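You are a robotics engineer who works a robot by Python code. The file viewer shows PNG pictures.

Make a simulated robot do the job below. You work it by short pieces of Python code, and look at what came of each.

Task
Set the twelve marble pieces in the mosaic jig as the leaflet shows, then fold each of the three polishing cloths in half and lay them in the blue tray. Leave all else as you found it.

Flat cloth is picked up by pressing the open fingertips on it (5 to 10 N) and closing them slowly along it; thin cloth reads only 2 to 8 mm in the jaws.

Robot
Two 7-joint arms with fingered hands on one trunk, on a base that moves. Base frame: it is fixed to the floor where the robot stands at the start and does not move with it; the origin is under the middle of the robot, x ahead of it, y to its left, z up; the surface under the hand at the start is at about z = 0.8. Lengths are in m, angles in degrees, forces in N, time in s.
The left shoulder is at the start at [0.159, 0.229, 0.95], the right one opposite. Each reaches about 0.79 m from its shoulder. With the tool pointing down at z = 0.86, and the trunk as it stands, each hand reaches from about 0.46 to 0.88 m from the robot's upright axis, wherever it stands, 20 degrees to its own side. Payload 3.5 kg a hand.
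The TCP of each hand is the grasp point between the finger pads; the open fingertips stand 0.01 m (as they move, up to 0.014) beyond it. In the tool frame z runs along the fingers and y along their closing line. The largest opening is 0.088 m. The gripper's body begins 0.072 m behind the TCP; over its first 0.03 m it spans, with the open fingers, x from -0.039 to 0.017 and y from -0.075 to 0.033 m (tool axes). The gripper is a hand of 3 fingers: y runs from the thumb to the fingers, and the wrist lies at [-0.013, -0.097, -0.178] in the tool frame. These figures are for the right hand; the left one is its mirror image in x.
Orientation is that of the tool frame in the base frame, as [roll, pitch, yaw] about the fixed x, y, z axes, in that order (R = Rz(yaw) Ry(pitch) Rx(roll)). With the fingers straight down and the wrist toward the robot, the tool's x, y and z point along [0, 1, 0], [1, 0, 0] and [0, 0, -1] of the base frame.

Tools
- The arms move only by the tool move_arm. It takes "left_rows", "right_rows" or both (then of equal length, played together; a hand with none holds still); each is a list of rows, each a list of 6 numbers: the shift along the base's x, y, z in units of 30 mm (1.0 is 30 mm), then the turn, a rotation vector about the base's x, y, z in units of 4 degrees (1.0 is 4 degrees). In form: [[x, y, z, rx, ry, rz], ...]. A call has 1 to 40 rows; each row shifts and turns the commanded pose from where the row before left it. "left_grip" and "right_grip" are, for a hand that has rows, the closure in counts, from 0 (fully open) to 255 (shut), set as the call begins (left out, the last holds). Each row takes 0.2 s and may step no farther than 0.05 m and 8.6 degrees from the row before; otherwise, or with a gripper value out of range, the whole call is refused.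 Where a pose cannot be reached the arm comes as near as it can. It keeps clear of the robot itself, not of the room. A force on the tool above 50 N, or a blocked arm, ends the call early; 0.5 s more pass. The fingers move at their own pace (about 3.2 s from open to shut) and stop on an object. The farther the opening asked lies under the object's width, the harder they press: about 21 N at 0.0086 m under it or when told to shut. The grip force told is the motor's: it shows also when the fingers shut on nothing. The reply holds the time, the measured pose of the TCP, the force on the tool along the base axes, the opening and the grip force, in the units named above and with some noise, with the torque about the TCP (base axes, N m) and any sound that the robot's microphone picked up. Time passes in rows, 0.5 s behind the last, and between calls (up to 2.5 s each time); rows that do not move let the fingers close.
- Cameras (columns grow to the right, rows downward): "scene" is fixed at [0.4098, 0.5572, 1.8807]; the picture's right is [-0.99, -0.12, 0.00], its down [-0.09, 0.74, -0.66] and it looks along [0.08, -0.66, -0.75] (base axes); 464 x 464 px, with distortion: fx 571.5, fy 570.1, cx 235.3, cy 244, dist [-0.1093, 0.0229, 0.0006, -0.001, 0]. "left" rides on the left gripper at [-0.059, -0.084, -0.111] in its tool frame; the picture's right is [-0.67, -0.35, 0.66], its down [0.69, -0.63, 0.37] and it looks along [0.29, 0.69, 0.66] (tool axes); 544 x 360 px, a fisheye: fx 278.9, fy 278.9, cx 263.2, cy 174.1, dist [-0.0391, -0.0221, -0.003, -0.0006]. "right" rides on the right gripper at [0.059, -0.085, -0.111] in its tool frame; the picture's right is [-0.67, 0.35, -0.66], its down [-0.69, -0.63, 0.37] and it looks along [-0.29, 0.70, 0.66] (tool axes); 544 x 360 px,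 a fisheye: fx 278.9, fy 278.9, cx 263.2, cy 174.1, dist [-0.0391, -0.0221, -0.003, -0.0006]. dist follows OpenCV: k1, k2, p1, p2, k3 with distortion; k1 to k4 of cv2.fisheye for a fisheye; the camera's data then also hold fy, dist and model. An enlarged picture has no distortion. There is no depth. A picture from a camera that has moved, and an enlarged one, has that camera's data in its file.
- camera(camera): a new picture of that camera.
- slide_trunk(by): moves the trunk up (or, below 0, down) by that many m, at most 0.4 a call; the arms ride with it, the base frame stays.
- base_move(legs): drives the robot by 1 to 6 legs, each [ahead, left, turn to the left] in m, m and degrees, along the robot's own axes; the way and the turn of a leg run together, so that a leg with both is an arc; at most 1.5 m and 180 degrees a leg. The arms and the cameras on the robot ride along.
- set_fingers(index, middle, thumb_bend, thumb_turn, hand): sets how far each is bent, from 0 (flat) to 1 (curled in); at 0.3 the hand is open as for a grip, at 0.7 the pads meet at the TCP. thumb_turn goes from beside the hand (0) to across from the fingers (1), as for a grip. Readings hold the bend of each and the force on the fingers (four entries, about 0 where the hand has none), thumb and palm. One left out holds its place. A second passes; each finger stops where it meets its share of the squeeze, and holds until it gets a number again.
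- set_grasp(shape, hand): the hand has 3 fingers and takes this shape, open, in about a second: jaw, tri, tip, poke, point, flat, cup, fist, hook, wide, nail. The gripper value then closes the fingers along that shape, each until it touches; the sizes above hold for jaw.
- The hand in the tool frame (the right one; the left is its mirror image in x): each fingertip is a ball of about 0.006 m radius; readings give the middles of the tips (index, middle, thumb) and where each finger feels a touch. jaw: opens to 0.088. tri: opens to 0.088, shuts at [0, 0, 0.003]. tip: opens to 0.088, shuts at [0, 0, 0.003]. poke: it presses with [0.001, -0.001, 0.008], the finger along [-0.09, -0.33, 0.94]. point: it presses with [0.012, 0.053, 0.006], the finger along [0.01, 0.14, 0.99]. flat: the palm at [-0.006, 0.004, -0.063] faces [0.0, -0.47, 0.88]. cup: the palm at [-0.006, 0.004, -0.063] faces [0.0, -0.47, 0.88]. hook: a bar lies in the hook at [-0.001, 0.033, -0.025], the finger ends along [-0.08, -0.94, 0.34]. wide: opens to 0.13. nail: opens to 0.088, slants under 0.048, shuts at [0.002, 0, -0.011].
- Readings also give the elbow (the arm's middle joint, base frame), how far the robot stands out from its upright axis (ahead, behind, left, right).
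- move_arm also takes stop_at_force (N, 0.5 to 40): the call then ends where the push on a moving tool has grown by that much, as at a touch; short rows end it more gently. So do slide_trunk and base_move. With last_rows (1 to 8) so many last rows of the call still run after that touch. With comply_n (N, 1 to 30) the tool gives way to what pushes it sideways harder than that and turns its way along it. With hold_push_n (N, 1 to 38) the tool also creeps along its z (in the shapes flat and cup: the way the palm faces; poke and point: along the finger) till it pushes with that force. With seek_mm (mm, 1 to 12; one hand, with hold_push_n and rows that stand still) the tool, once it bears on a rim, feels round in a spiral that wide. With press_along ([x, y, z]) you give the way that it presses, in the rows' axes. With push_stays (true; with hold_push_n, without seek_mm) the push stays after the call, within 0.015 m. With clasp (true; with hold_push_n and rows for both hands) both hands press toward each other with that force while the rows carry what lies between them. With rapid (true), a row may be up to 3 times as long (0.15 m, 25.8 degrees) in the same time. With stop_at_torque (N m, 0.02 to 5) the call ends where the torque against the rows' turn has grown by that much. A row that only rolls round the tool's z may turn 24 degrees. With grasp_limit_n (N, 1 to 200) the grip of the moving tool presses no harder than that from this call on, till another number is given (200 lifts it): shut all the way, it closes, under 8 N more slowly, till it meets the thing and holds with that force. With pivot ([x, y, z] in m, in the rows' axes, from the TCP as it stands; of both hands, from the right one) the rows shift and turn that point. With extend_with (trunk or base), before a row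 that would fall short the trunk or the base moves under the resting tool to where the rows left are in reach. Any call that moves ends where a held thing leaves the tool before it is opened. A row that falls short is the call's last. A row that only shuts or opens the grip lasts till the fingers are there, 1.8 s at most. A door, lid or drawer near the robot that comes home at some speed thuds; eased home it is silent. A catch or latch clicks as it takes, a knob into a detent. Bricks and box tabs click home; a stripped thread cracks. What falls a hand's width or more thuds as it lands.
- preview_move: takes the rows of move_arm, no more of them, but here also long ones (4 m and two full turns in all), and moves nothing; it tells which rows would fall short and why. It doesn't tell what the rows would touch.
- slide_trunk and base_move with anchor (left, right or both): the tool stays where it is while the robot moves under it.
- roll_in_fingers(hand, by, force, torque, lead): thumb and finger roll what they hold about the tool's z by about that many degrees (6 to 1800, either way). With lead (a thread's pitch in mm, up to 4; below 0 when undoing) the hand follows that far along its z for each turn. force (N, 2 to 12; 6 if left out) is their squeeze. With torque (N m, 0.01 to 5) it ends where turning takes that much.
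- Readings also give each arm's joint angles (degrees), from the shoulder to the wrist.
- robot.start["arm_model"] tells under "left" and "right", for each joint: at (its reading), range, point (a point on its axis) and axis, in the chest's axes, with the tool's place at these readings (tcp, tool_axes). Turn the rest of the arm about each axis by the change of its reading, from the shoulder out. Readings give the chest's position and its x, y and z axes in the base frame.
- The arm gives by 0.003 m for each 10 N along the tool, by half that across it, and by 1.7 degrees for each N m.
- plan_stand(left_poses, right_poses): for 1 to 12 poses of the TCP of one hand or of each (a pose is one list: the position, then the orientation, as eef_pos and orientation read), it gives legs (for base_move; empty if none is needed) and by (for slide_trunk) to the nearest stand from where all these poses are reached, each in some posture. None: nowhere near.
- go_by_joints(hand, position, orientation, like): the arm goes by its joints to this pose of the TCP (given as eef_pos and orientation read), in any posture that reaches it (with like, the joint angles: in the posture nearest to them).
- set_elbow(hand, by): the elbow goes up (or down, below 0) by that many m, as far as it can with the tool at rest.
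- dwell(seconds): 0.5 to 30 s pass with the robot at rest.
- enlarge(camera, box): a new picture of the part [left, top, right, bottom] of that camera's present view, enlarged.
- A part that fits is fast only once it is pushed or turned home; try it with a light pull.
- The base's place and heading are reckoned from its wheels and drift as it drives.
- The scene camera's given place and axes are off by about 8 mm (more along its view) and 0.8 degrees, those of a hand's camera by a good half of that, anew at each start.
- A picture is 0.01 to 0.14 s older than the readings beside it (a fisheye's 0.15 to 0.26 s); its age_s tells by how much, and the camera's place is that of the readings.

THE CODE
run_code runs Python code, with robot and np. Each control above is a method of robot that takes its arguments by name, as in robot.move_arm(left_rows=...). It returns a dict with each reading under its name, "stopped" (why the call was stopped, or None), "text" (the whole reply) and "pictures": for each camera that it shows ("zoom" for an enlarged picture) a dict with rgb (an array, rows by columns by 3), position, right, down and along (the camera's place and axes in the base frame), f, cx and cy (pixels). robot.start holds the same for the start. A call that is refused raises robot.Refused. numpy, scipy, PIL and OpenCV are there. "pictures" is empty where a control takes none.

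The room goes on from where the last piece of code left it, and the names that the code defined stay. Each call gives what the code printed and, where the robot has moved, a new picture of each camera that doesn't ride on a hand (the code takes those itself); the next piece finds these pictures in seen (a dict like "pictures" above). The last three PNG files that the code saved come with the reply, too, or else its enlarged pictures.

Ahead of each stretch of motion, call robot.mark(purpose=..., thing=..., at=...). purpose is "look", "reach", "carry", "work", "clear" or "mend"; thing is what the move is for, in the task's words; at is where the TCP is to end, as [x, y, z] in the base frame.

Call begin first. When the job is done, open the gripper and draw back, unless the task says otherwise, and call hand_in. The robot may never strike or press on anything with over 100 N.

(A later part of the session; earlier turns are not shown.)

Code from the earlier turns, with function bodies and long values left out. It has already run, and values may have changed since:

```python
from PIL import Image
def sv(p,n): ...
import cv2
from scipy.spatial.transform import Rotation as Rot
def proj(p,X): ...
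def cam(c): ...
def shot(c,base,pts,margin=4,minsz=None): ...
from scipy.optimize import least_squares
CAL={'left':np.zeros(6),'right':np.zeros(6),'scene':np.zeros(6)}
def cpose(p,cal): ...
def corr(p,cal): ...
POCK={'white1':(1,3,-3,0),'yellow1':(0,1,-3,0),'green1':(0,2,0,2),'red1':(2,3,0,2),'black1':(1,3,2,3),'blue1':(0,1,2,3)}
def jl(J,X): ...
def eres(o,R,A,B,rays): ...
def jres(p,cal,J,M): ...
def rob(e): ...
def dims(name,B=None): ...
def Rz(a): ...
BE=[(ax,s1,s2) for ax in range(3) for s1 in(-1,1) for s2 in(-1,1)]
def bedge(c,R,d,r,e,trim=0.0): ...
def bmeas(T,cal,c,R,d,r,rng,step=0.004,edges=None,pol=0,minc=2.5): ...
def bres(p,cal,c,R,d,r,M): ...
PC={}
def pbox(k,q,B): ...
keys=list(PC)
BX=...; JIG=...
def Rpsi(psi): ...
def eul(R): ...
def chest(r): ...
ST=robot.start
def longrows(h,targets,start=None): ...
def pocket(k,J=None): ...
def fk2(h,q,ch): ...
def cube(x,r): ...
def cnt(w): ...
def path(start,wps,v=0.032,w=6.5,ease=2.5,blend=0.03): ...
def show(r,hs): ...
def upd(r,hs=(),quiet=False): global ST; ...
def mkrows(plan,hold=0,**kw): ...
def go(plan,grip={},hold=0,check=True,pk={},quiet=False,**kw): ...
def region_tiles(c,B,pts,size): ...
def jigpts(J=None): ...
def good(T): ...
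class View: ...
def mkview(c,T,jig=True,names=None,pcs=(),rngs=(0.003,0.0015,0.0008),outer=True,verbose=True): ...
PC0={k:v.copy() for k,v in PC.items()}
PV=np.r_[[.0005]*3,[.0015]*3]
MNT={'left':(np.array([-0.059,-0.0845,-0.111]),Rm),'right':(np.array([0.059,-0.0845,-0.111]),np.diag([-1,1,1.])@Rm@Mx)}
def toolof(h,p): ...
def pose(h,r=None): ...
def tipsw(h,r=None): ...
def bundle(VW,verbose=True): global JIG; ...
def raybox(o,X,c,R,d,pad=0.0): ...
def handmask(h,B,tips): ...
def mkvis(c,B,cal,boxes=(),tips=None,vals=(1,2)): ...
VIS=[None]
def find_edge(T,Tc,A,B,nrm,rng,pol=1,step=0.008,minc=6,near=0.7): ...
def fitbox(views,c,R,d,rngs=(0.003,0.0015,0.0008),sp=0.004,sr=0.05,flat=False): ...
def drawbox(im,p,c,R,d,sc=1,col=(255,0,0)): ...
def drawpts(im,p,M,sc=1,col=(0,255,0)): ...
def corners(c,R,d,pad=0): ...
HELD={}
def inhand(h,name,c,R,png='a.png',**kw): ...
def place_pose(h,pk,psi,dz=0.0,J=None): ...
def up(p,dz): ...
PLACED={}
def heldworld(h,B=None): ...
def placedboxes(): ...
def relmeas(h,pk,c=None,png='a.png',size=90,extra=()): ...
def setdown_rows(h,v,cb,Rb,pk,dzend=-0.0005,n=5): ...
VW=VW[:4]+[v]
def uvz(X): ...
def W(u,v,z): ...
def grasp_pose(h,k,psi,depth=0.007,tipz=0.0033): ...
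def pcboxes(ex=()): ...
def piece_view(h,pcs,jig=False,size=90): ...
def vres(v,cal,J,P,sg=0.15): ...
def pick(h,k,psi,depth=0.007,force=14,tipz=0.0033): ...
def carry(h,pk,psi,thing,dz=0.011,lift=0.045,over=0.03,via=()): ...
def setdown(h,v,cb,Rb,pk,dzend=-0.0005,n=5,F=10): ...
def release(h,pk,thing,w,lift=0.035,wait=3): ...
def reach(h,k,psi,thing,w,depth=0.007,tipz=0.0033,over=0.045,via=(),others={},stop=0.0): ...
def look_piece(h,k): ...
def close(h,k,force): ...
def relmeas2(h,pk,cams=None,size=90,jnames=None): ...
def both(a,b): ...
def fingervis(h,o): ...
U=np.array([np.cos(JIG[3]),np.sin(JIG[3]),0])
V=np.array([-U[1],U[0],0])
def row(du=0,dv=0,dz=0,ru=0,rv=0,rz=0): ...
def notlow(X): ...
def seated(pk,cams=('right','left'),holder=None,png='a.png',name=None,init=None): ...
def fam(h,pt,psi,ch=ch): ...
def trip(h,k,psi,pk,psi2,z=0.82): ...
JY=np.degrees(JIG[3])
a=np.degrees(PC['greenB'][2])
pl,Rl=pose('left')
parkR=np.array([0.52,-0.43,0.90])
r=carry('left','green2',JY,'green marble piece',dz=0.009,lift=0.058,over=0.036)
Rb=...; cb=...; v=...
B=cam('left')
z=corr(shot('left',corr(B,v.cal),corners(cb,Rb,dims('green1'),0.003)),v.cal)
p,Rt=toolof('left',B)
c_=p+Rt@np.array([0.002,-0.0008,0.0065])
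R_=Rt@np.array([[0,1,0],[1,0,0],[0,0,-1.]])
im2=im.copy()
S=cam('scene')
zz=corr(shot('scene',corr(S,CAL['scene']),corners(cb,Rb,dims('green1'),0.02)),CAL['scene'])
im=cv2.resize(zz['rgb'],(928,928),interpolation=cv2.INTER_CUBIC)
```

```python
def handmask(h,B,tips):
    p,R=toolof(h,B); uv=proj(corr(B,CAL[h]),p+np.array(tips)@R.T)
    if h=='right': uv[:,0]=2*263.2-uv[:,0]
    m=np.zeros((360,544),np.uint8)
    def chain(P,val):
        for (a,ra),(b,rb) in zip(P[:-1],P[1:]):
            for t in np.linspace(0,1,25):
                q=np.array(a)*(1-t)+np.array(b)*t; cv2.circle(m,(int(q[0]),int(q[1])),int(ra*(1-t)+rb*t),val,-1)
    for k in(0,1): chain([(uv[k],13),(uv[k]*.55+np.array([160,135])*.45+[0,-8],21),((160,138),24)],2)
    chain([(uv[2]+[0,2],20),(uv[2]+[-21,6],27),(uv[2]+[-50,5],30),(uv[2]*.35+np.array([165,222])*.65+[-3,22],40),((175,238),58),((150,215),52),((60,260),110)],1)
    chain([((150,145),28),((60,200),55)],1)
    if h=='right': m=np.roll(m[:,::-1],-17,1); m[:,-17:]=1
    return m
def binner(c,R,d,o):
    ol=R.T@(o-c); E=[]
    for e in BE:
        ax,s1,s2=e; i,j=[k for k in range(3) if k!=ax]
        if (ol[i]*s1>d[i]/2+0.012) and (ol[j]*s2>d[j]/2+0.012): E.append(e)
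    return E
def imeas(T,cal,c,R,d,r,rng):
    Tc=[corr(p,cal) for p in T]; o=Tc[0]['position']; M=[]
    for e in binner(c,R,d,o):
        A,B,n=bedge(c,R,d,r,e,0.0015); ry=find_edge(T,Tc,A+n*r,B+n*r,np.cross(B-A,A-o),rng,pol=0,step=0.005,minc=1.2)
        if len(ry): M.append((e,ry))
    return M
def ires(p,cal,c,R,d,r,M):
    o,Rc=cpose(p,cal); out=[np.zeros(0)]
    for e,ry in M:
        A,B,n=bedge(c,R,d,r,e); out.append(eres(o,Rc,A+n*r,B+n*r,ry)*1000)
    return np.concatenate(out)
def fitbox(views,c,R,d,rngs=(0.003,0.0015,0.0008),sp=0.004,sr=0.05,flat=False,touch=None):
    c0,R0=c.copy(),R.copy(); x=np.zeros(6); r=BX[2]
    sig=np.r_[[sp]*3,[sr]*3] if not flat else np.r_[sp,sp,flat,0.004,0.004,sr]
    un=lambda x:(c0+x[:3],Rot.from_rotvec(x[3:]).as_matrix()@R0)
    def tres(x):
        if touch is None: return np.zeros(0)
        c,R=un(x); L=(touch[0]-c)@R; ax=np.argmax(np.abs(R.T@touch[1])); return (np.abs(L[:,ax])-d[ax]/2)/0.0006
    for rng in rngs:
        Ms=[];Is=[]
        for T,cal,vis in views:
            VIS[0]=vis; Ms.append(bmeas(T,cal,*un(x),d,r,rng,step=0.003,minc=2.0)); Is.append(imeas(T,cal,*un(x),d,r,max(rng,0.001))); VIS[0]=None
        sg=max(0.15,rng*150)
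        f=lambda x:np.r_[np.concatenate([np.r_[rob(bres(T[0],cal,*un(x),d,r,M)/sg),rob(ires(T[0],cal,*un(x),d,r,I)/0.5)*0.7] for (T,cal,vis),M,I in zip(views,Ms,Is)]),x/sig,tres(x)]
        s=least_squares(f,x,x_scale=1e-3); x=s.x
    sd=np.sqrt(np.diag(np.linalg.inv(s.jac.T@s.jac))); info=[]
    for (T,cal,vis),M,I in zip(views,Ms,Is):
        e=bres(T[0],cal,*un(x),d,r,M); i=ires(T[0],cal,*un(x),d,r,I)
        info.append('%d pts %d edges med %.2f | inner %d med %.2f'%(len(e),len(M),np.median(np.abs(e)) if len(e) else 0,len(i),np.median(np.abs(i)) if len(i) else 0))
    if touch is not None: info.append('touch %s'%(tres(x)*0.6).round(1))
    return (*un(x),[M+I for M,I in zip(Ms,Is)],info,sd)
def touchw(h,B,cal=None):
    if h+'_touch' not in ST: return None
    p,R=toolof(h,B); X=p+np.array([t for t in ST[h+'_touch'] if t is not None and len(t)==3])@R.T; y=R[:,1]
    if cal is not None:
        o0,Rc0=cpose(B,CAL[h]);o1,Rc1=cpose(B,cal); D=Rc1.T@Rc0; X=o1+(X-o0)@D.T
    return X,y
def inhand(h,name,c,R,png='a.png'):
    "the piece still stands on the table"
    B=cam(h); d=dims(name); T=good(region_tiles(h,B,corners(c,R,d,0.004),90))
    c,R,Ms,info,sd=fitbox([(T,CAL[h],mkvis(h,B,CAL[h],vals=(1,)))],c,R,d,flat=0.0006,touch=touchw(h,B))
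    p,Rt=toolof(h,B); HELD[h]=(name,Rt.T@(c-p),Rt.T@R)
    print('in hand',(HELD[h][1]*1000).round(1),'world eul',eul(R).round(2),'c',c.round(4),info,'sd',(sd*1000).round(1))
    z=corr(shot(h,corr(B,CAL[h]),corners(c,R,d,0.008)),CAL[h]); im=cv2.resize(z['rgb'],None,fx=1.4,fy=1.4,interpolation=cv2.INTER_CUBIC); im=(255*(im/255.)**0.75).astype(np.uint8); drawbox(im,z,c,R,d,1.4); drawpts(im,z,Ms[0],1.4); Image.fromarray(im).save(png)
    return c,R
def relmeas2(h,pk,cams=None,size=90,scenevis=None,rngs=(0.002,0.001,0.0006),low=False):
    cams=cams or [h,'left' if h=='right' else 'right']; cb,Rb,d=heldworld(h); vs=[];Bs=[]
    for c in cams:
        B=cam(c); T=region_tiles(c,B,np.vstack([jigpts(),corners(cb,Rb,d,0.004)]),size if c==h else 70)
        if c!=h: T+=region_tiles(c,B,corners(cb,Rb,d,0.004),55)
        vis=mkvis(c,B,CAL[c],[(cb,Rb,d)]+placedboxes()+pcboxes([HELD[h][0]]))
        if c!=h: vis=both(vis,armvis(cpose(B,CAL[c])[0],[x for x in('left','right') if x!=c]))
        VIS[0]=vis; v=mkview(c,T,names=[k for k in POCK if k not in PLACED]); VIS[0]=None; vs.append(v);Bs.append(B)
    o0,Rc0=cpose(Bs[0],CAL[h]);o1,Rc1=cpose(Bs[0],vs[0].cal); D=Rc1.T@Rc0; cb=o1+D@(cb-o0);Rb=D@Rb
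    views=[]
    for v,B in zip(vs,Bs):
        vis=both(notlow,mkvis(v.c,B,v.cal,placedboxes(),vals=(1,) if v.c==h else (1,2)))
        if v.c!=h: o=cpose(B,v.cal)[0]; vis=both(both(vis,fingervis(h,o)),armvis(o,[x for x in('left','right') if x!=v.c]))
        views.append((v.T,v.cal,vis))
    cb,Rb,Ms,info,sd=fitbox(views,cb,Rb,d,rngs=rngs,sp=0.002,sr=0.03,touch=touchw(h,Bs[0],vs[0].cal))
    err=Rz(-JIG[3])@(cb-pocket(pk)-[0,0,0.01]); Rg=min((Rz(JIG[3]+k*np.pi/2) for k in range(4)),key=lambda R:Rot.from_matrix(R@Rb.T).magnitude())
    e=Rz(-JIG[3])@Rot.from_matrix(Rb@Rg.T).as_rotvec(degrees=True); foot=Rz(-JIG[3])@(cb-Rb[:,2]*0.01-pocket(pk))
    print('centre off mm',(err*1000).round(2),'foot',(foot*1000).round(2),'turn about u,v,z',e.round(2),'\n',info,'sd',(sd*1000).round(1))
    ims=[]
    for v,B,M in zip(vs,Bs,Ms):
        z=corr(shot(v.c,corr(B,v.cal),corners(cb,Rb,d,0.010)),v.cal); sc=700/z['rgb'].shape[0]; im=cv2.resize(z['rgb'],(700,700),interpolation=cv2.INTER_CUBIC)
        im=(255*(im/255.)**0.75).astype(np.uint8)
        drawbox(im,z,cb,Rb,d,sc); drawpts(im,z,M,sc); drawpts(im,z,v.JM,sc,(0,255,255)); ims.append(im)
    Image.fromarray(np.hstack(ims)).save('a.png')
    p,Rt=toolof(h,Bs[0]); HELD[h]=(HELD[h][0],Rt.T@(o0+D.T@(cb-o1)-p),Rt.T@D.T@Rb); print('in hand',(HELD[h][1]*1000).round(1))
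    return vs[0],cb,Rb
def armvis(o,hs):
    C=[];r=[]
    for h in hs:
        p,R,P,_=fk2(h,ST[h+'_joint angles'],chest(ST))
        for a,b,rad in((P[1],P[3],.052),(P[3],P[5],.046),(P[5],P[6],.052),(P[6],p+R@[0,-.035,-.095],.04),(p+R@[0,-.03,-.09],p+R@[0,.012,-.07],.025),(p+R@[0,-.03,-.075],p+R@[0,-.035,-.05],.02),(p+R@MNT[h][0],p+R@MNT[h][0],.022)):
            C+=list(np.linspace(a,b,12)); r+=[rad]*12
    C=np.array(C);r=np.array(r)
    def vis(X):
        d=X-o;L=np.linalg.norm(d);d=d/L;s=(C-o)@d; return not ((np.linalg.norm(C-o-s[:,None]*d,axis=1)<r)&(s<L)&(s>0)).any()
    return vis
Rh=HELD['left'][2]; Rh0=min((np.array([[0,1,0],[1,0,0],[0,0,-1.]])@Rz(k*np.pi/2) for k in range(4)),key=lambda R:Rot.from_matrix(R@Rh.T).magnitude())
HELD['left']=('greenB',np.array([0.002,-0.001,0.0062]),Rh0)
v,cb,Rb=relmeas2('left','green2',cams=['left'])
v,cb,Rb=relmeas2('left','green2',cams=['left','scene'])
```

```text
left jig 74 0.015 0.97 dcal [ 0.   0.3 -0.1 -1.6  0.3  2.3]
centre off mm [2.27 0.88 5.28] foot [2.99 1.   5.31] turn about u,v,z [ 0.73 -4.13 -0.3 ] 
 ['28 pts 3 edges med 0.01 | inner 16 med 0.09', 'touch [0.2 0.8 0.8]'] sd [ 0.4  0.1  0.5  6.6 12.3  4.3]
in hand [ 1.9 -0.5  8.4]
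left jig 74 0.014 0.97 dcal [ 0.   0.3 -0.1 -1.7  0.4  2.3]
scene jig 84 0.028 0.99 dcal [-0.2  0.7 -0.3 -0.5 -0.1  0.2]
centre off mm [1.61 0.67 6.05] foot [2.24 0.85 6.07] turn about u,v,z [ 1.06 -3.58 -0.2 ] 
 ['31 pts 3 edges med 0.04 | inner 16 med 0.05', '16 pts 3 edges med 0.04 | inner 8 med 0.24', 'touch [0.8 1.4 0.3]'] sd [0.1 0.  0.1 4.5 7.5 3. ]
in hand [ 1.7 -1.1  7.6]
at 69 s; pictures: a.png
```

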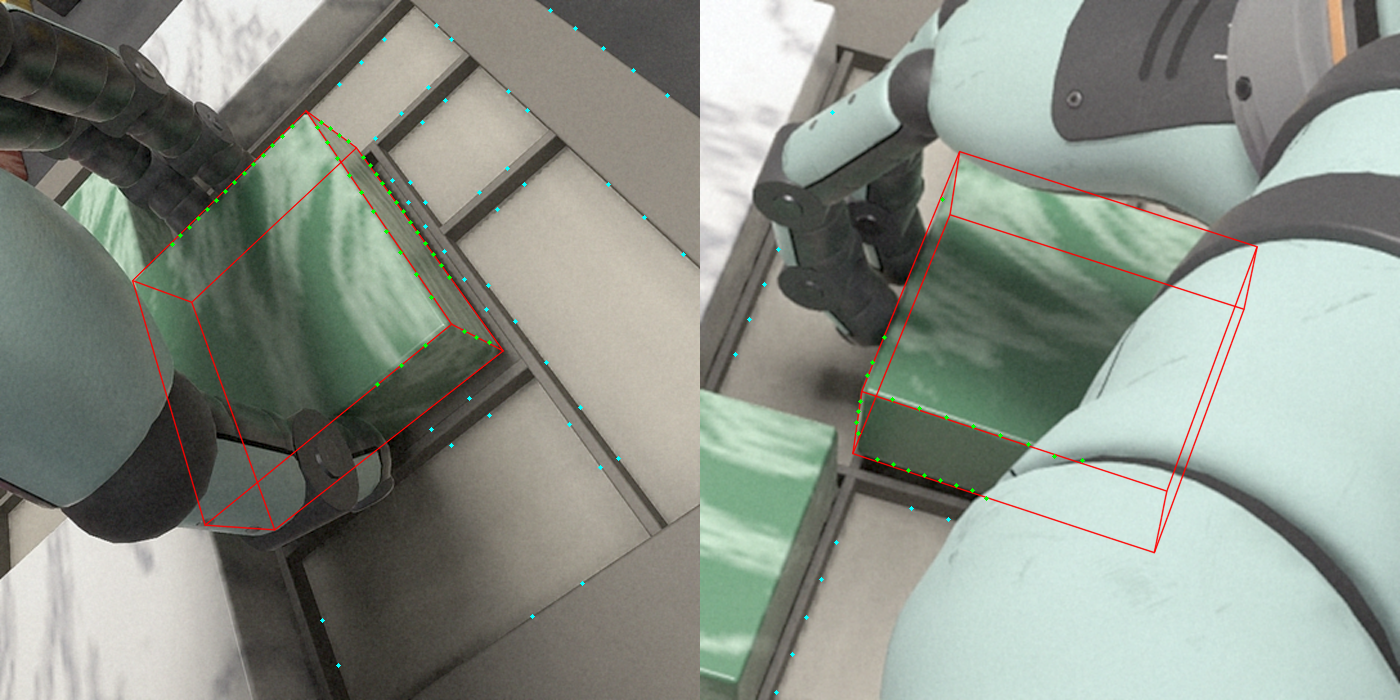

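```python
def pocketvis(pk,o):
    a0,a1,b0,b1=POCK[pk]; ol=jl(JIG,o)
    def vis(X):
        x=jl(JIG,X)
        if x[2]>0.0003: return True
        q=x+(ol-x)*(0.0003-x[2])/(ol[2]-x[2]); return a0*.03+.0016<q[0]<a1*.03-.0016 and b0*.03+.0016<q[1]<b1*.03-.0016
    return vis
import inspect
def relmeas2(h,pk,cams=None,size=90,rngs=(0.002,0.001,0.0006)):
    cams=cams or [h,'left' if h=='right' else 'right']; cb,Rb,d=heldworld(h); vs=[];Bs=[]
    for c in cams:
        B=cam(c); T=region_tiles(c,B,np.vstack([jigpts(),corners(cb,Rb,d,0.004)]),size if c==h else 70)
        if c!=h: T+=region_tiles(c,B,corners(cb,Rb,d,0.004),55)
        vis=mkvis(c,B,CAL[c],[(cb,Rb,d)]+placedboxes()+pcboxes([HELD[h][0]]))
        if c!=h: vis=both(vis,armvis(cpose(B,CAL[c])[0],[x for x in('left','right') if x!=c]))
        VIS[0]=vis; v=mkview(c,T,names=[k for k in POCK if k not in PLACED]); VIS[0]=None; vs.append(v);Bs.append(B)
    o0,Rc0=cpose(Bs[0],CAL[h]);o1,Rc1=cpose(Bs[0],vs[0].cal); D=Rc1.T@Rc0; cb=o1+D@(cb-o0);Rb=D@Rb
    views=[]
    for v,B in zip(vs,Bs):
        o=cpose(B,v.cal)[0]; vis=both(pocketvis(pk,o),mkvis(v.c,B,v.cal,placedboxes(),vals=(1,) if v.c==h else (1,2)))
        if v.c!=h: vis=both(both(vis,fingervis(h,o)),armvis(o,[x for x in('left','right') if x!=v.c]))
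        views.append((v.T,v.cal,vis))
    cb,Rb,Ms,info,sd=fitbox(views,cb,Rb,d,rngs=rngs,sp=0.002,sr=0.03,touch=touchw(h,Bs[0],vs[0].cal))
    err=Rz(-JIG[3])@(cb-pocket(pk)-[0,0,0.01]); Rg=min((Rz(JIG[3]+k*np.pi/2) for k in range(4)),key=lambda R:Rot.from_matrix(R@Rb.T).magnitude())
    e=Rz(-JIG[3])@Rot.from_matrix(Rb@Rg.T).as_rotvec(degrees=True); foot=Rz(-JIG[3])@(cb-Rb[:,2]*0.01-pocket(pk))
    print('centre off mm',(err*1000).round(2),'foot',(foot*1000).round(2),'turn about u,v,z',e.round(2),'\n',info,'sd',(sd*1000).round(1))
    ims=[]
    for v,B,M in zip(vs,Bs,Ms):
        z=corr(shot(v.c,corr(B,v.cal),corners(cb,Rb,d,0.010)),v.cal); sc=700/z['rgb'].shape[0]; im=cv2.resize(z['rgb'],(700,700),interpolation=cv2.INTER_CUBIC)
        im=(255*(im/255.)**0.75).astype(np.uint8)
        drawbox(im,z,cb,Rb,d,sc); drawpts(im,z,M,sc); drawpts(im,z,v.JM,sc,(0,255,255)); ims.append(im)
    Image.fromarray(np.hstack(ims)).save('a.png')
    p,Rt=toolof(h,Bs[0]); HELD[h]=(HELD[h][0],Rt.T@(o0+D.T@(cb-o1)-p),Rt.T@D.T@Rb); print('in hand',(HELD[h][1]*1000).round(1))
    return vs[0],cb,Rb
v,cb,Rb=relmeas2('left','green2',cams=['left','scene'])
def adjust(h,v,cb,Rb,pk,dz,n=3):
    rows=setdown_rows(h,v,cb,Rb,pk,dz,n)
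    return upd(robot.move_arm(**{h+'_rows':rows+[[0]*6]*2}),[h])
adjust('left',v,cb,Rb,'green2',0.0062)
v,cb,Rb=relmeas2('left','green2',cams=['left','scene'])
```

```text
left jig 74 0.014 0.97 dcal [ 0.1  0.3 -0.1 -1.8  0.4  2.4]
scene jig 84 0.03 0.99 dcal [-0.2  0.6 -0.3 -0.5 -0.2  0.2]
centre off mm [1.53 0.72 5.84] foot [2.3  0.89 5.87] turn about u,v,z [ 0.98 -4.41 -0.4 ] 
 ['42 pts 4 edges med 0.04 | inner 16 med 0.09', '17 pts 3 edges med 0.12 | inner 8 med 0.27', 'touch [0.9 1.5 0.1]'] sd [0.1 0.  0.1 4.5 5.7 2.1]
in hand [ 1.7 -1.2  7.8]
shift mm [-1.02 -0.37  0.32] turn [-0.02  4.52  0.41]
t 69.9 stopped None chest [0.1052, -0.002, 0.9354] [-0.041, 0.414]
  left [0.4354, -0.183, 0.8365] [-179.2, 1.5, 77.0] F [-0.7, 1.7, -2.2] w 0.0536 gf 7.4 ff [4.5, 2.1, 0.0, 0.0, 6.6, 0.0] 
    q [142.3, 16.8, -81.3, 100.5, 108.0, -101.4, 136.3] tips [[-0.0054, 0.0324, 0.0043], [0.0089, 0.0324, 0.004], [0.001, -0.0323, 0.003]]
   left_mean force : [-0.63, 1.74, -2.17]
   left_touch : [[-0.006, 0.0277, 0.0042], [0.0089, 0.0284, 0.0041], [0.0012, -0.0286, 0.003]]
   right_mean force : [2.58, 0.29, -1.58]
   left joints allow a turn about the tool's z of : [150.0, -20.0]
left jig 68 0.017 0.94 dcal [-0.1  0.2 -0.4 -1.6 -0.   2.3]
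scene jig 81 0.026 1.0 dcal [-0.6  0.7 -0.3 -0.5 -0.4  0.5]
centre off mm [0.03 0.37 5.76] foot [-0.09  0.25  5.76] turn about u,v,z [-0.67  0.69 -1.18] 
 ['42 pts 4 edges med 0.02 | inner 16 med 0.12', '17 pts 3 edges med 0.21 | inner 6 med 0.04', 'touch [ 0.6  1.2 -1. ]'] sd [0.1 0.  0.1 4.7 5.3 2. ]
in hand [ 2.1 -1.3  7.7]
at 70 s; pictures: scene, a.png
```

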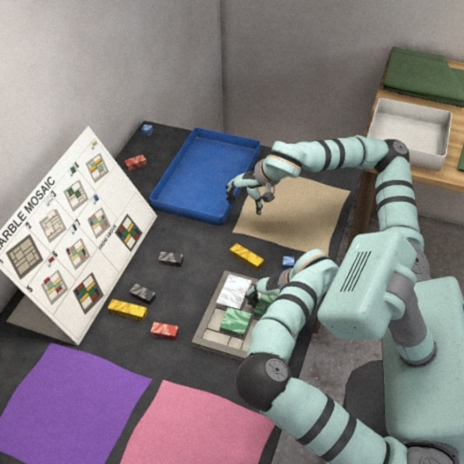

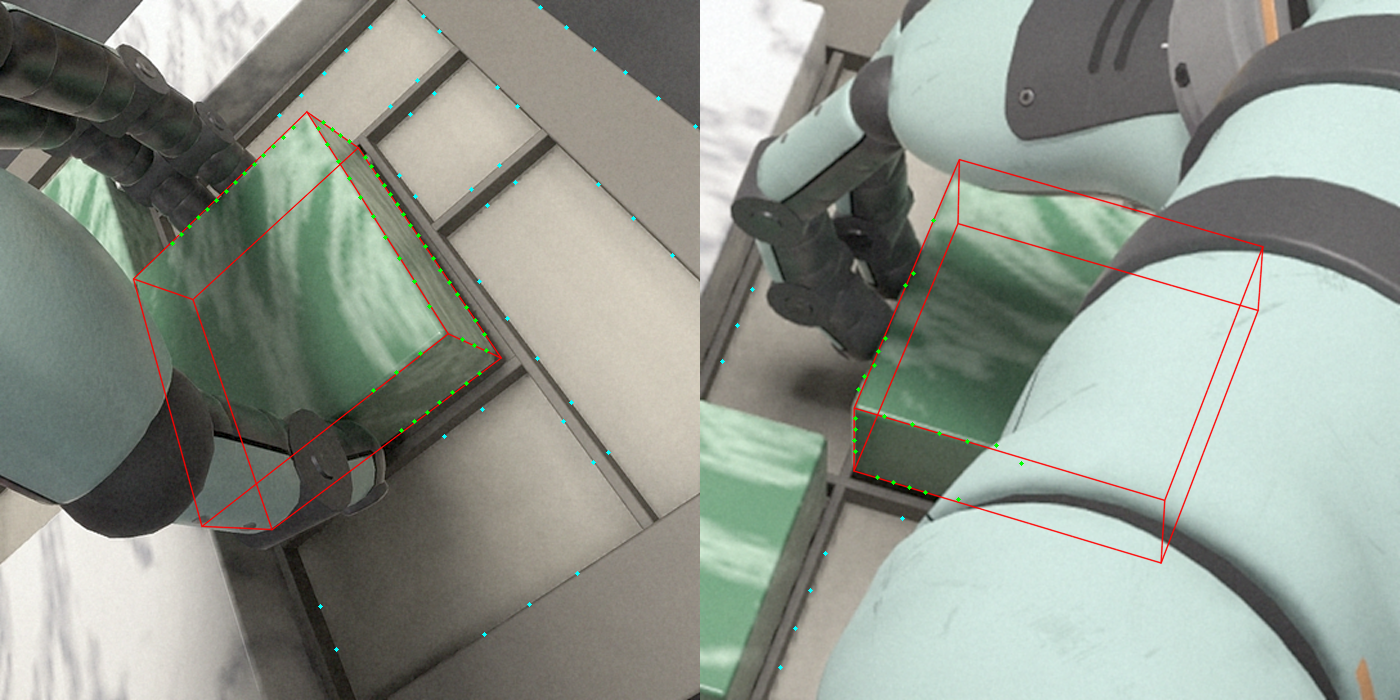

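```python
def f(x):
    B=np.r_[x[:3],x[3]]; r=[]; P={k:x[4+3*j:7+3*j] for j,k in enumerate(keys)}; n=4+3*len(keys)
    for i,w in enumerate(VWp):
        cal=w.cal+x[n+6*i:n+6*i+6]; r.append(x[n+6*i:n+6*i+6]/PV)
        if w.JM: r.append(rob(jres(w.p,cal,JIG,w.JM)/0.1))
        for k,M in w.pcs.items(): r.append(rob(bres(w.p,cal,*pbox(k,P[k],B),M)/0.1))
    return np.concatenate(r)
VWp=[w for w in VW if w.pcs]
s=least_squares(f,np.r_[BX,np.concatenate([PC0[k] for k in keys]),np.zeros(6*len(VWp))],x_scale=1e-3,max_nfev=12)
print(s.x[:4],np.sqrt(np.diag(np.linalg.inv(s.jac.T@s.jac)))[:4],BX)
for cams in(['left'],['left','scene']): v,cb,Rb=relmeas2('left','green2',cams=cams)
B=cam('left'); z=corr(shot('left',corr(B,v.cal),cube(cb+Rb@(dims('green1')/2*np.sign(Rb.T@(-U-V))*[1,1,0]),0.011)),v.cal)
im=cv2.resize(z['rgb'],(1088,1088),interpolation=cv2.INTER_CUBIC); im=(255*(im/255.)**0.6).astype(np.uint8); Image.fromarray(im).save('b.png')
```

```text
[0.00320751 0.01987426 0.00171815 0.8012239 ] [1.90896924e-05 4.63282825e-05 5.08793087e-05 3.80001740e-05] [0.00324605 0.01999778 0.00180981 0.80121855]
left jig 70 0.019 0.94 dcal [-0.1  0.2 -0.4 -1.9  0.2  2.5]
centre off mm [0.4  0.51 5.11] foot [0.45 0.36 5.11] turn about u,v,z [-0.86 -0.34 -1.5 ] 
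 ['42 pts 4 edges med 0.03 | inner 16 med 0.17', 'touch [ 0.4  0.9 -0.8]'] sd [ 0.3  0.1  0.5  7.9 13.   3.6]
in hand [ 2.2 -0.9  8.3]
left jig 70 0.017 0.94 dcal [-0.1  0.2 -0.4 -1.9  0.2  2.5]
scene jig 81 0.027 1.0 dcal [-0.3  0.8 -0.3 -0.6 -0.2  0.3]
centre off mm [-0.    0.34  5.87] foot [-0.16  0.24  5.87] turn about u,v,z [-0.61  0.88 -1.14] 
 ['42 pts 4 edges med 0.02 | inner 16 med 0.04', '19 pts 3 edges med 0.22 | inner 5 med 0.07', 'touch [ 0.7  1.3 -1.1]'] sd [0.1 0.  0.1 4.6 5.1 2. ]
in hand [ 2.  -1.3  7.5]
at 70 s; pictures: a.png, b.png
```

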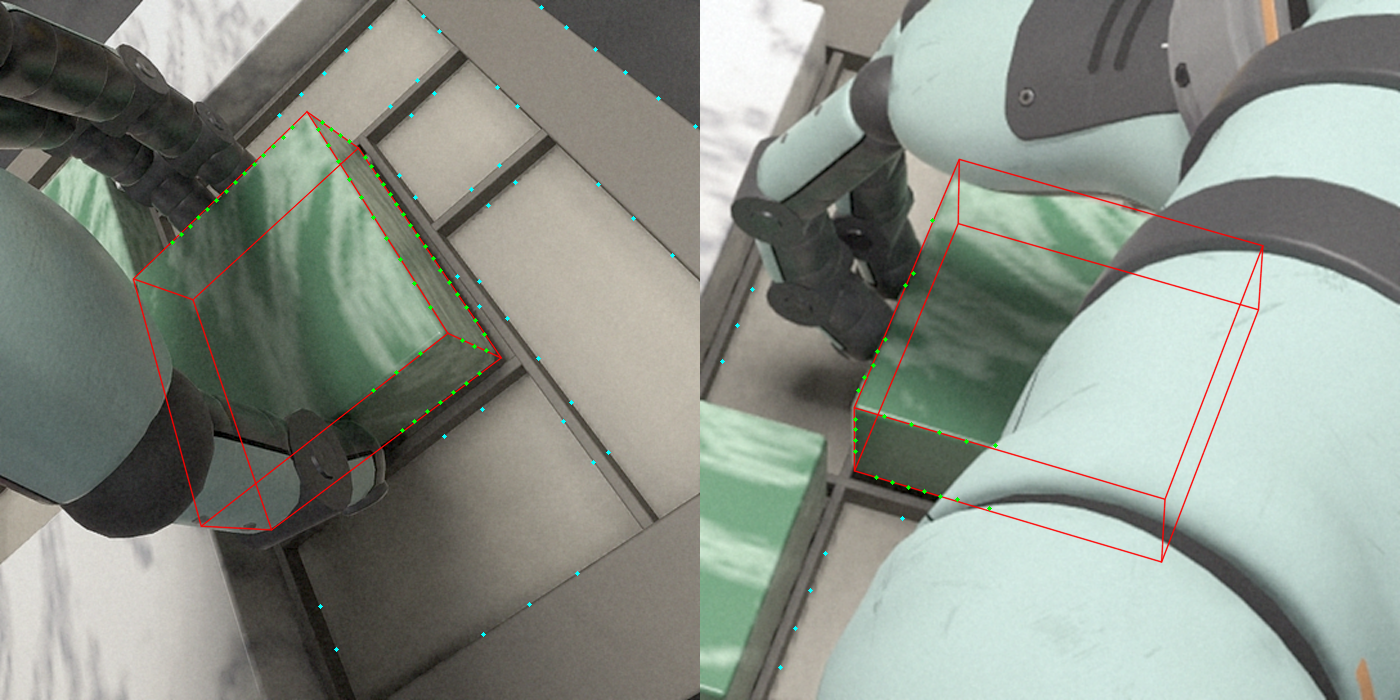

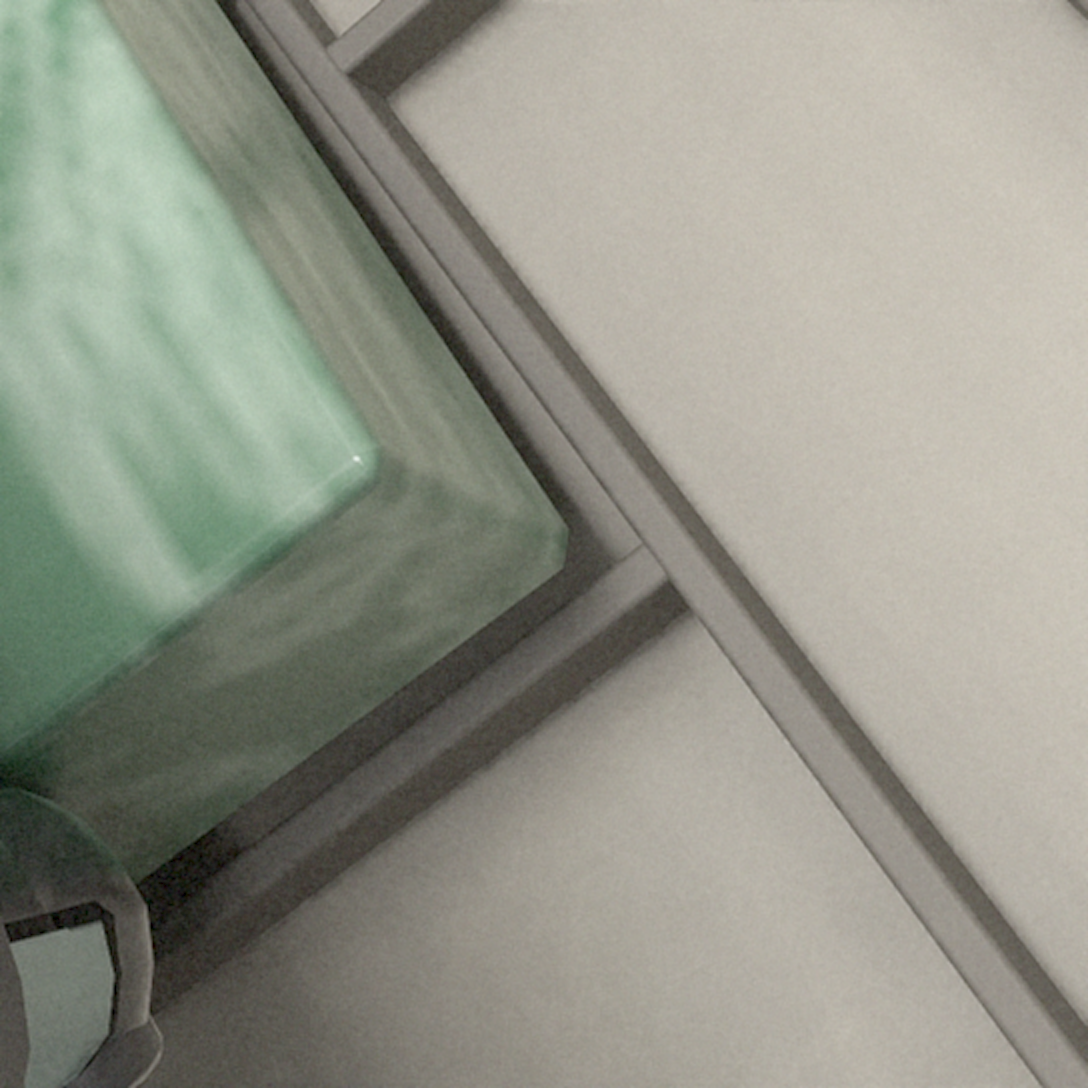

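```python
BX[:3]=[0.0032,0.0199,0.0017]
def setdown_rows(h,v,cb,Rb,pk,dzend=-0.0005,n=5,first=False,bias=(0,0)):
    B=v.p; p,Rt=toolof(h,B); o0,Rc0=cpose(B,CAL[h]);o1,Rc1=cpose(B,v.cal); D=Rc1.T@Rc0
    pw=o1+D@(p-o0)
    Rg=min((Rz(JIG[3]+k*np.pi/2) for k in range(4)),key=lambda R:Rot.from_matrix(R@Rb.T).magnitude())
    dR=Rg@Rb.T; cg=pocket(pk)+[0,0,0.01+dzend]+(bias[0]*U+bias[1]*V)/1000; dp=D.T@(cg+dR@(pw-cb)-pw); rv=D.T@Rot.from_matrix(dR).as_rotvec(degrees=True)
    wl=np.zeros(n)
    if first: wl[0]=1; wz=np.array([0,0]+[1]*(n-2),float)
    else: wl[:2]=[.7,.3]; wz=np.array([.5,1]+[1.3]*(n-3)+[.8])
    wz/=wz.sum(); print('shift mm',(dp*1000).round(2),'turn',rv.round(2))
    return [np.r_[dp[:2]*wl[i]/.03,dp[2]*wz[i]/.03,rv*wl[i]/4].tolist() for i in range(n)]
def setdown(h,v,cb,Rb,pk,dzend=-0.0005,n=5,F=8,first=True):
    f0=np.array(ST[h+'_force']); rows=setdown_rows(h,v,cb,Rb,pk,dzend,n,first); z0=pose(h)[0][2]
    r=upd(robot.move_arm(**{h+'_rows':rows+[[0]*6]},stop_at_force=F),[h])
    print('went down',round((z0-pose(h)[0][2])*1000,1),'dF',np.array(r[h+'_force'])-f0)
setdown('left',v,cb,Rb,'green2',dzend=-0.0002)
v,cb,Rb=relmeas2('left','green2',cams=['left','scene'])
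```

```text
shift mm [-0.17 -0.35 -6.07] turn [ 0.41 -0.99  1.14]
t 71.4 stopped None chest [0.1052, -0.0021, 0.9354] [-0.041, 0.414]
  left [0.4349, -0.1836, 0.8304] [179.7, 1.0, 78.0] F [-0.6, 0.8, -1.7] w 0.051 gf 7.3 ff [4.8, 2.1, 0.0, 0.0, 7.0, 0.1] 
    q [142.9, 15.8, -82.6, 100.7, 107.4, -101.7, 138.6] tips [[-0.005, 0.0314, 0.0034], [0.0091, 0.0326, 0.003], [-0.0002, -0.0327, 0.0023]]
   left_touch : [[-0.0051, 0.0281, 0.0037], [0.0088, 0.0278, 0.0027], [0.0001, -0.0295, 0.0016]]
   left joints allow a turn about the tool's z of : [150.0, -10.0]
went down 6.2 dF [ 0.1 -0.9  0.5]
left jig 57 0.012 0.96 dcal [-0.8 -0.2 -0.7 -2.2  0.5  2.4]
scene jig 82 0.033 1.0 dcal [-0.5  0.6 -0.2 -0.4 -0.3  0.6]
centre off mm [ 0.24 -0.23  0.36] foot [ 0.26 -0.12  0.36] turn about u,v,z [ 0.63 -0.17  1.54] 
 ['17 pts 2 edges med 0.02 | inner 15 med 0.06', '8 pts 2 edges med 0.10 | inner 6 med 0.09', 'touch [0.7 0.7 0. ]'] sd [0.1 0.1 0.2 5.7 9.3 4.5]
in hand [ 1.8 -1.2  7.8]
at 71 s; pictures: scene, a.png
```

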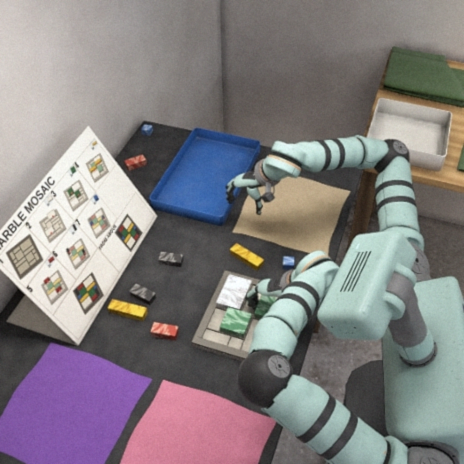

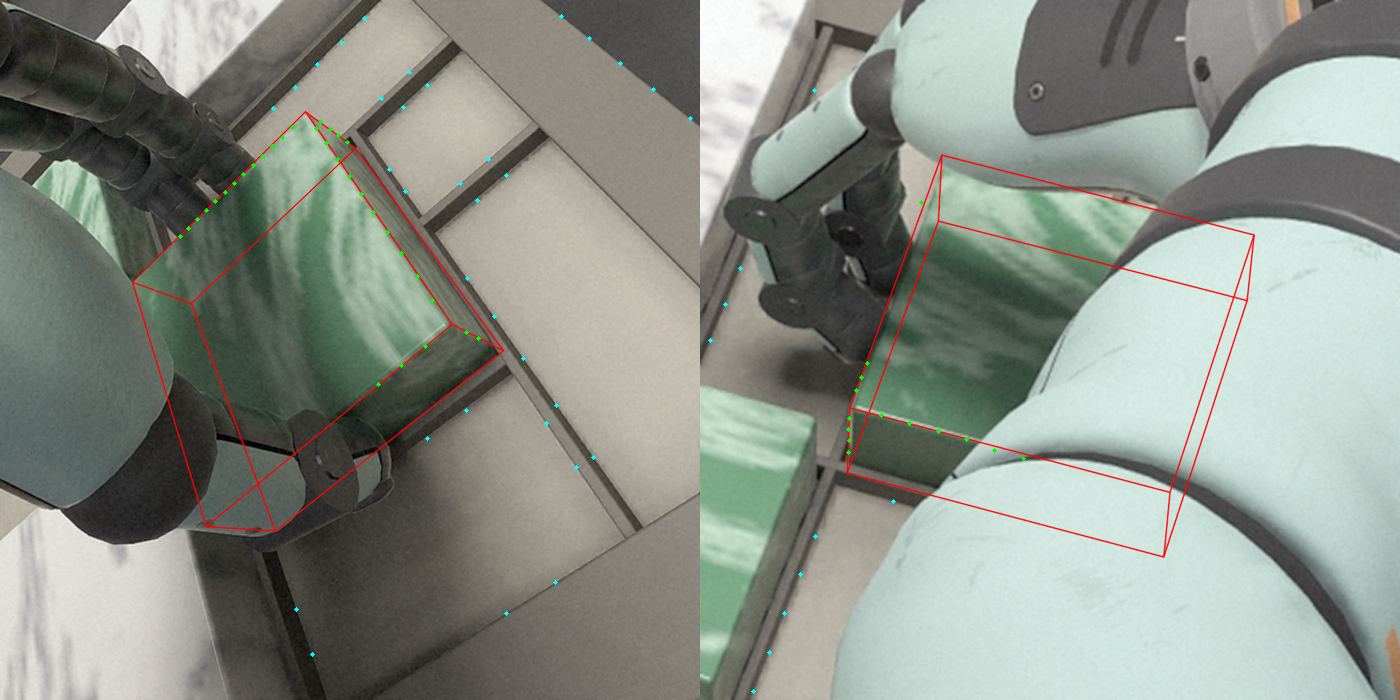

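```python
VW.append(v); TZ=[0.8003,0.0003]; bundle(VW,False); print(JIG[:4],BX)
U=np.array([np.cos(JIG[3]),np.sin(JIG[3]),0]);V=np.array([-U[1],U[0],0]); JY=np.degrees(JIG[3])
PLACED['green2']=None; 
def replaced():
    for pk in PLACED:
        a0,a1,b0,b1=POCK[pk]; PLACED[pk]=(pocket(pk)+[0,0,.01],Rz(JIG[3]+(np.pi/2 if b1-b0>a1-a0 else 0)))
replaced(); PC.pop('greenB'); HELD.pop('left')
parkL=np.array([0.49,0.19,0.92]); p0,R0=pose('left')
robot.mark(purpose='clear',thing='green marble piece',at=parkL.tolist())
rows=[[0]*6]*3+longrows('left',path((p0,R0),[(up(p0,0.05),R0,0.02),(parkL,Rpsi(-45))]),(p0,R0))
print(robot.preview_move(left_rows=rows)['text'])
r=upd(robot.move_arm(left_rows=rows,left_grip=cnt(0.064)),['left'])
a=np.degrees(PC['yellowB'][2]); pg,Rg=grasp_pose('right','yellowB',a,0.004,0.002)
robot.mark(purpose='reach',thing='yellow marble piece',at=pg.tolist())
r=upd(robot.set_grasp(shape='wide',hand='right'),['right'])
def cntw(w): return int(np.clip(round(255*(1-w/0.13)),0,255))
r=go({'right':[(up(pg,0.045),Rg),(up(pg,0.025),Rg,0.014)]},{'right':cntw(0.097)},hold=2)
look_piece('right','yellowB'); sv(cam('right'),'a.png'); sv(cam('left'),'b.png')
```

```text
[ 0.46909938 -0.15929355  0.81801474 -0.21322166] [0.0032     0.0199     0.0017     0.80034727]
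every row is in reach
left fingertips at the last pose, as now bent (base frame): [[0.51, 0.166, 0.917], [0.52, 0.175, 0.917], [0.468, 0.214, 0.918]]
t 77.5 stopped None chest [0.1047, -0.0003, 0.9358] [-0.041, 0.414]
  left [0.4909, 0.191, 0.9199] [-180.0, 0.2, 45.3] F [-1.4, 0.3, -0.9] w 0.0624 gf 0.0 ff [0.1, 0.0, 0.1, 0.1, 0.0, 0.0] 
    q [104.2, 96.3, -44.8, 127.2, 131.1, -82.2, 42.5] tips [[-0.005, 0.0387, 0.0035], [0.0093, 0.0385, 0.0043], [0.0001, -0.0392, 0.0023]]
   left joints allow a turn about the tool's z of : [50.0, -100.0]
t 78.4 stopped None chest [0.1047, -0.0003, 0.9358] [-0.041, 0.414]
  right [0.5199, -0.4288, 0.9] [-179.8, -0.3, 65.2] F [1.7, 0.0, -0.6] w 0.1281 gf 0.1 ff [0.0, 0.1, 0.0, 0.0, 0.1, 0.0] 
    q [145.6, 118.9, -99.5, 121.1, -130.8, 98.3, -154.0] tips [[0.0049, 0.0697, -0.0117], [-0.009, 0.0679, -0.009], [-0.0005, -0.0698, -0.0112]]
t 80.9 stopped None chest [0.1048, -0.0001, 0.9358] [-0.041, 0.414]
  right [0.5051, -0.3386, 0.8434] [179.9, 0.0, 57.7] F [1.5, 0.2, 0.9] w 0.0974 gf 0.2 ff [0.1, 0.1, 0.0, 0.1, 0.1, 0.1] 
    q [138.3, 108.4, -99.5, 136.9, -140.6, 103.7, -123.4] tips [[0.0048, 0.0526, 0.0004], [-0.0092, 0.0547, 0.0005], [-0.0004, -0.0547, -0.0018]]
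   left_mean force : [-0.68, -0.27, -1.16]
   right_mean force : [1.65, 0.26, 1.01]
   right joints allow a turn about the tool's z of : [310.0, -40.0]
piece in tool frame [-0.8 -1.3 32.8] eul [ -1.    1.  -32.6] tool [1.80e+02 1.00e-01 5.77e+01] ['69 pts 5 edges med 0.05 | inner 21 med 0.06'] [0.1 0.2 0.3 5.3 7.7 2.2]
at 81 s; pictures: scene, a.png, b.png
```

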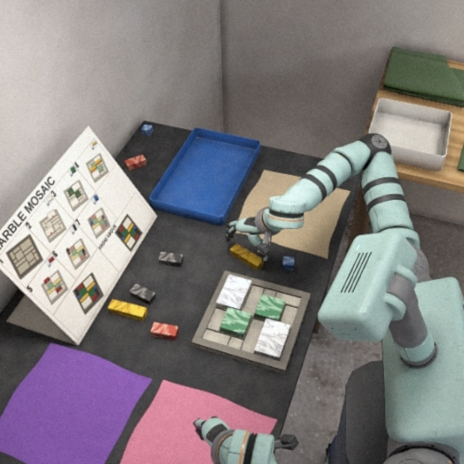

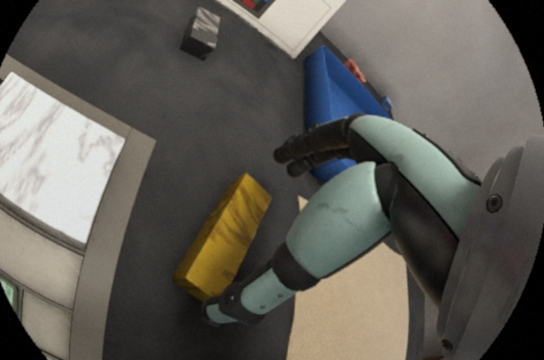

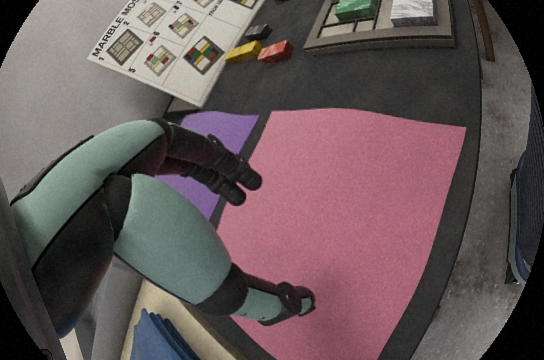

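```python
Rg2=Rg@Rot.from_euler('x',-1.1,degrees=True).as_matrix()
p0,R0=pose('right'); pg2=np.r_[pg[:2],0.8178]
r=go({'right':[(pg2,Rg2,0.012)]},hold=1); print((pose('right')[0]-pg2)*1000)
c,R=close('right','yellowB',6)
```

```text
t 82.4 stopped None chest [0.1048, -0.0001, 0.9358] [-0.041, 0.414]
  right [0.5049, -0.3393, 0.8174] [179.0, -0.1, 58.2] F [0.9, -1.0, -0.7] w 0.0974 gf 0.1 ff [0.0, 0.1, 0.1, 0.1, 0.2, 0.1] 
    q [134.2, 108.6, -101.3, 139.1, -144.1, 99.2, -118.1] tips [[0.0048, 0.0526, 0.0004], [-0.0092, 0.0547, 0.0005], [-0.0004, -0.0547, -0.0018]]
   right joints allow a turn about the tool's z of : [300.0, -50.0]
[-0.16741864 -0.50035637 -0.5756596 ]
t 83.7 stopped None chest [0.1044, 0.0001, 0.9359] [-0.041, 0.414]
  right [0.5046, -0.339, 0.8182] [179.0, -0.1, 58.2] F [0.9, -0.8, 1.7] w 0.0841 gf 5.8 ff [4.0, 2.7, 0.1, 0.0, 6.6, 0.1] 
    q [134.3, 108.6, -101.3, 139.0, -144.1, 99.2, -118.2] tips [[0.0049, 0.0486, 0.0034], [-0.0089, 0.0476, 0.0036], [0.0007, -0.049, 0.0022]]
   left_mean force : [-0.65, -0.25, -1.16]
   right_mean force : [0.77, -0.86, -0.07]
   right_touch : [[0.0047, 0.0444, -0.0003], [-0.0088, 0.0445, 0.0028], [-0.0001, -0.0426, -0.001]]
   right joints allow a turn about the tool's z of : [300.0, -50.0]
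in hand [-0.8  0.2  8.7] world eul [ -0.09   0.18 -32.57] c [ 0.5043 -0.3406  0.8094] ['60 pts 5 edges med 0.05 | inner 19 med 0.14', 'touch [ 0.5  0.8 -0.4]'] sd [0.2 0.2 0.2 3.5 3.6 1.7]
at 84 s; pictures: scene, a.png
```

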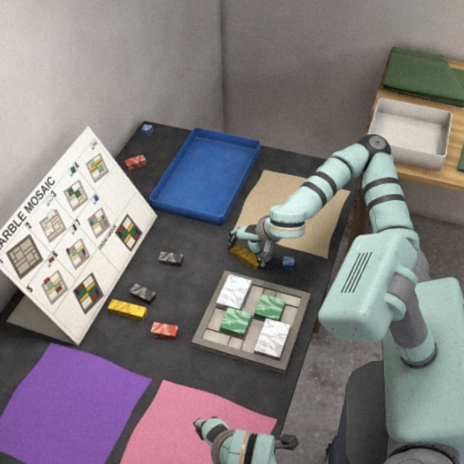

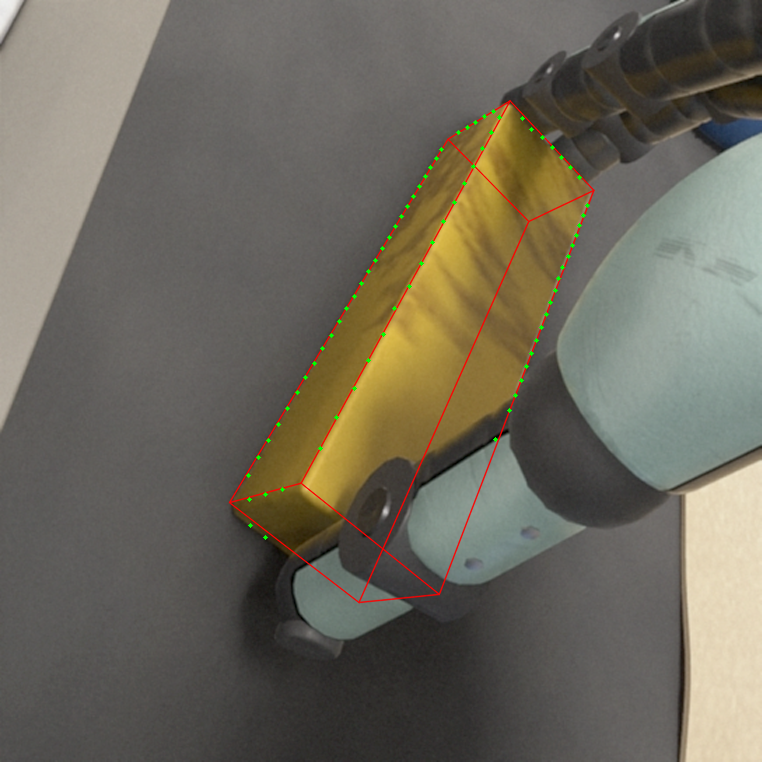

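```python
r=carry('right','yellow1',JY-90,'yellow marble piece',dz=0.022,lift=0.055,over=0.022)
if r: v,cb,Rb=relmeas2('right','yellow1',cams=['right','left','scene'])
```

```text
t 87.7 stopped None chest [0.106, 0.0006, 0.9352] [-0.041, 0.414]
  right [0.4762, -0.2046, 0.8529] [178.4, 0.2, -11.3] F [2.0, 0.7, -1.5] w 0.084 gf 6.1 ff [4.6, 2.3, 0.1, 0.0, 6.6, 0.0] 
    q [146.5, 63.6, -104.5, 118.1, -123.2, 145.3, -61.6] tips [[0.0051, 0.0479, 0.003], [-0.0092, 0.0477, 0.0044], [0.0007, -0.049, 0.0022]]
   left_mean force : [-0.2, 0.6, -0.62]
   right_mean force : [1.31, 0.5, -1.21]
   right_touch : [[0.0054, 0.044, 0.0021], [-0.0096, 0.043, 0.0029], [0.0002, -0.0445, -0.001]]
   right joints allow a turn about the tool's z of : [210.0, -140.0]
off [ 0.9  1.  -0.3]
right jig 49 0.022 0.98 dcal [ 2.6  1.3  0.9  0.   3.3 -1. ]
left jig 57 0.019 1.0 dcal [ 1.   0.8 -0.7 -2.1 -0.8 -0.3]
scene jig 92 0.039 0.99 dcal [-0.5 -0.8 -0.3  0.7 -0.4  0.6]
centre off mm [-2.6   1.95 21.53] foot [-3.26  2.04 21.55] turn about u,v,z [ 0.53  3.79 -0.07] 
 ['54 pts 4 edges med 0.07 | inner 19 med 0.19', '17 pts 2 edges med 0.20 | inner 5 med 0.62', '7 pts 1 edges med 0.20 | inner 4 med 0.51', 'touch [1.4 0.7 0.3]'] sd [0.1 0.2 0.1 3.  7.1 1.5]
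in hand [-1.4 -1.2  9.3]
at 88 s; pictures: scene
```

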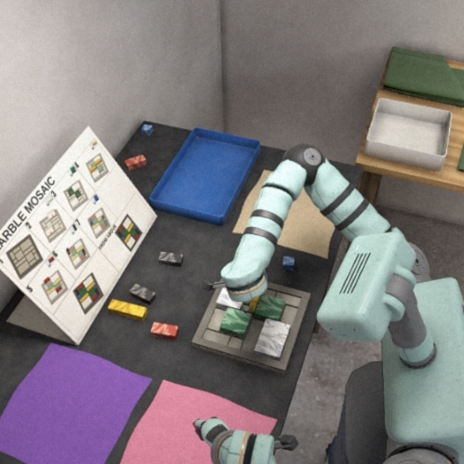

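```python
im=np.array(Image.open('a.png')); 
for i,n in enumerate('abc'): Image.fromarray(im[:,700*i:700*i+700]).save(n+'2.png')
```

```text
at 88 s; pictures: a2.png, b2.png, c2.png
```

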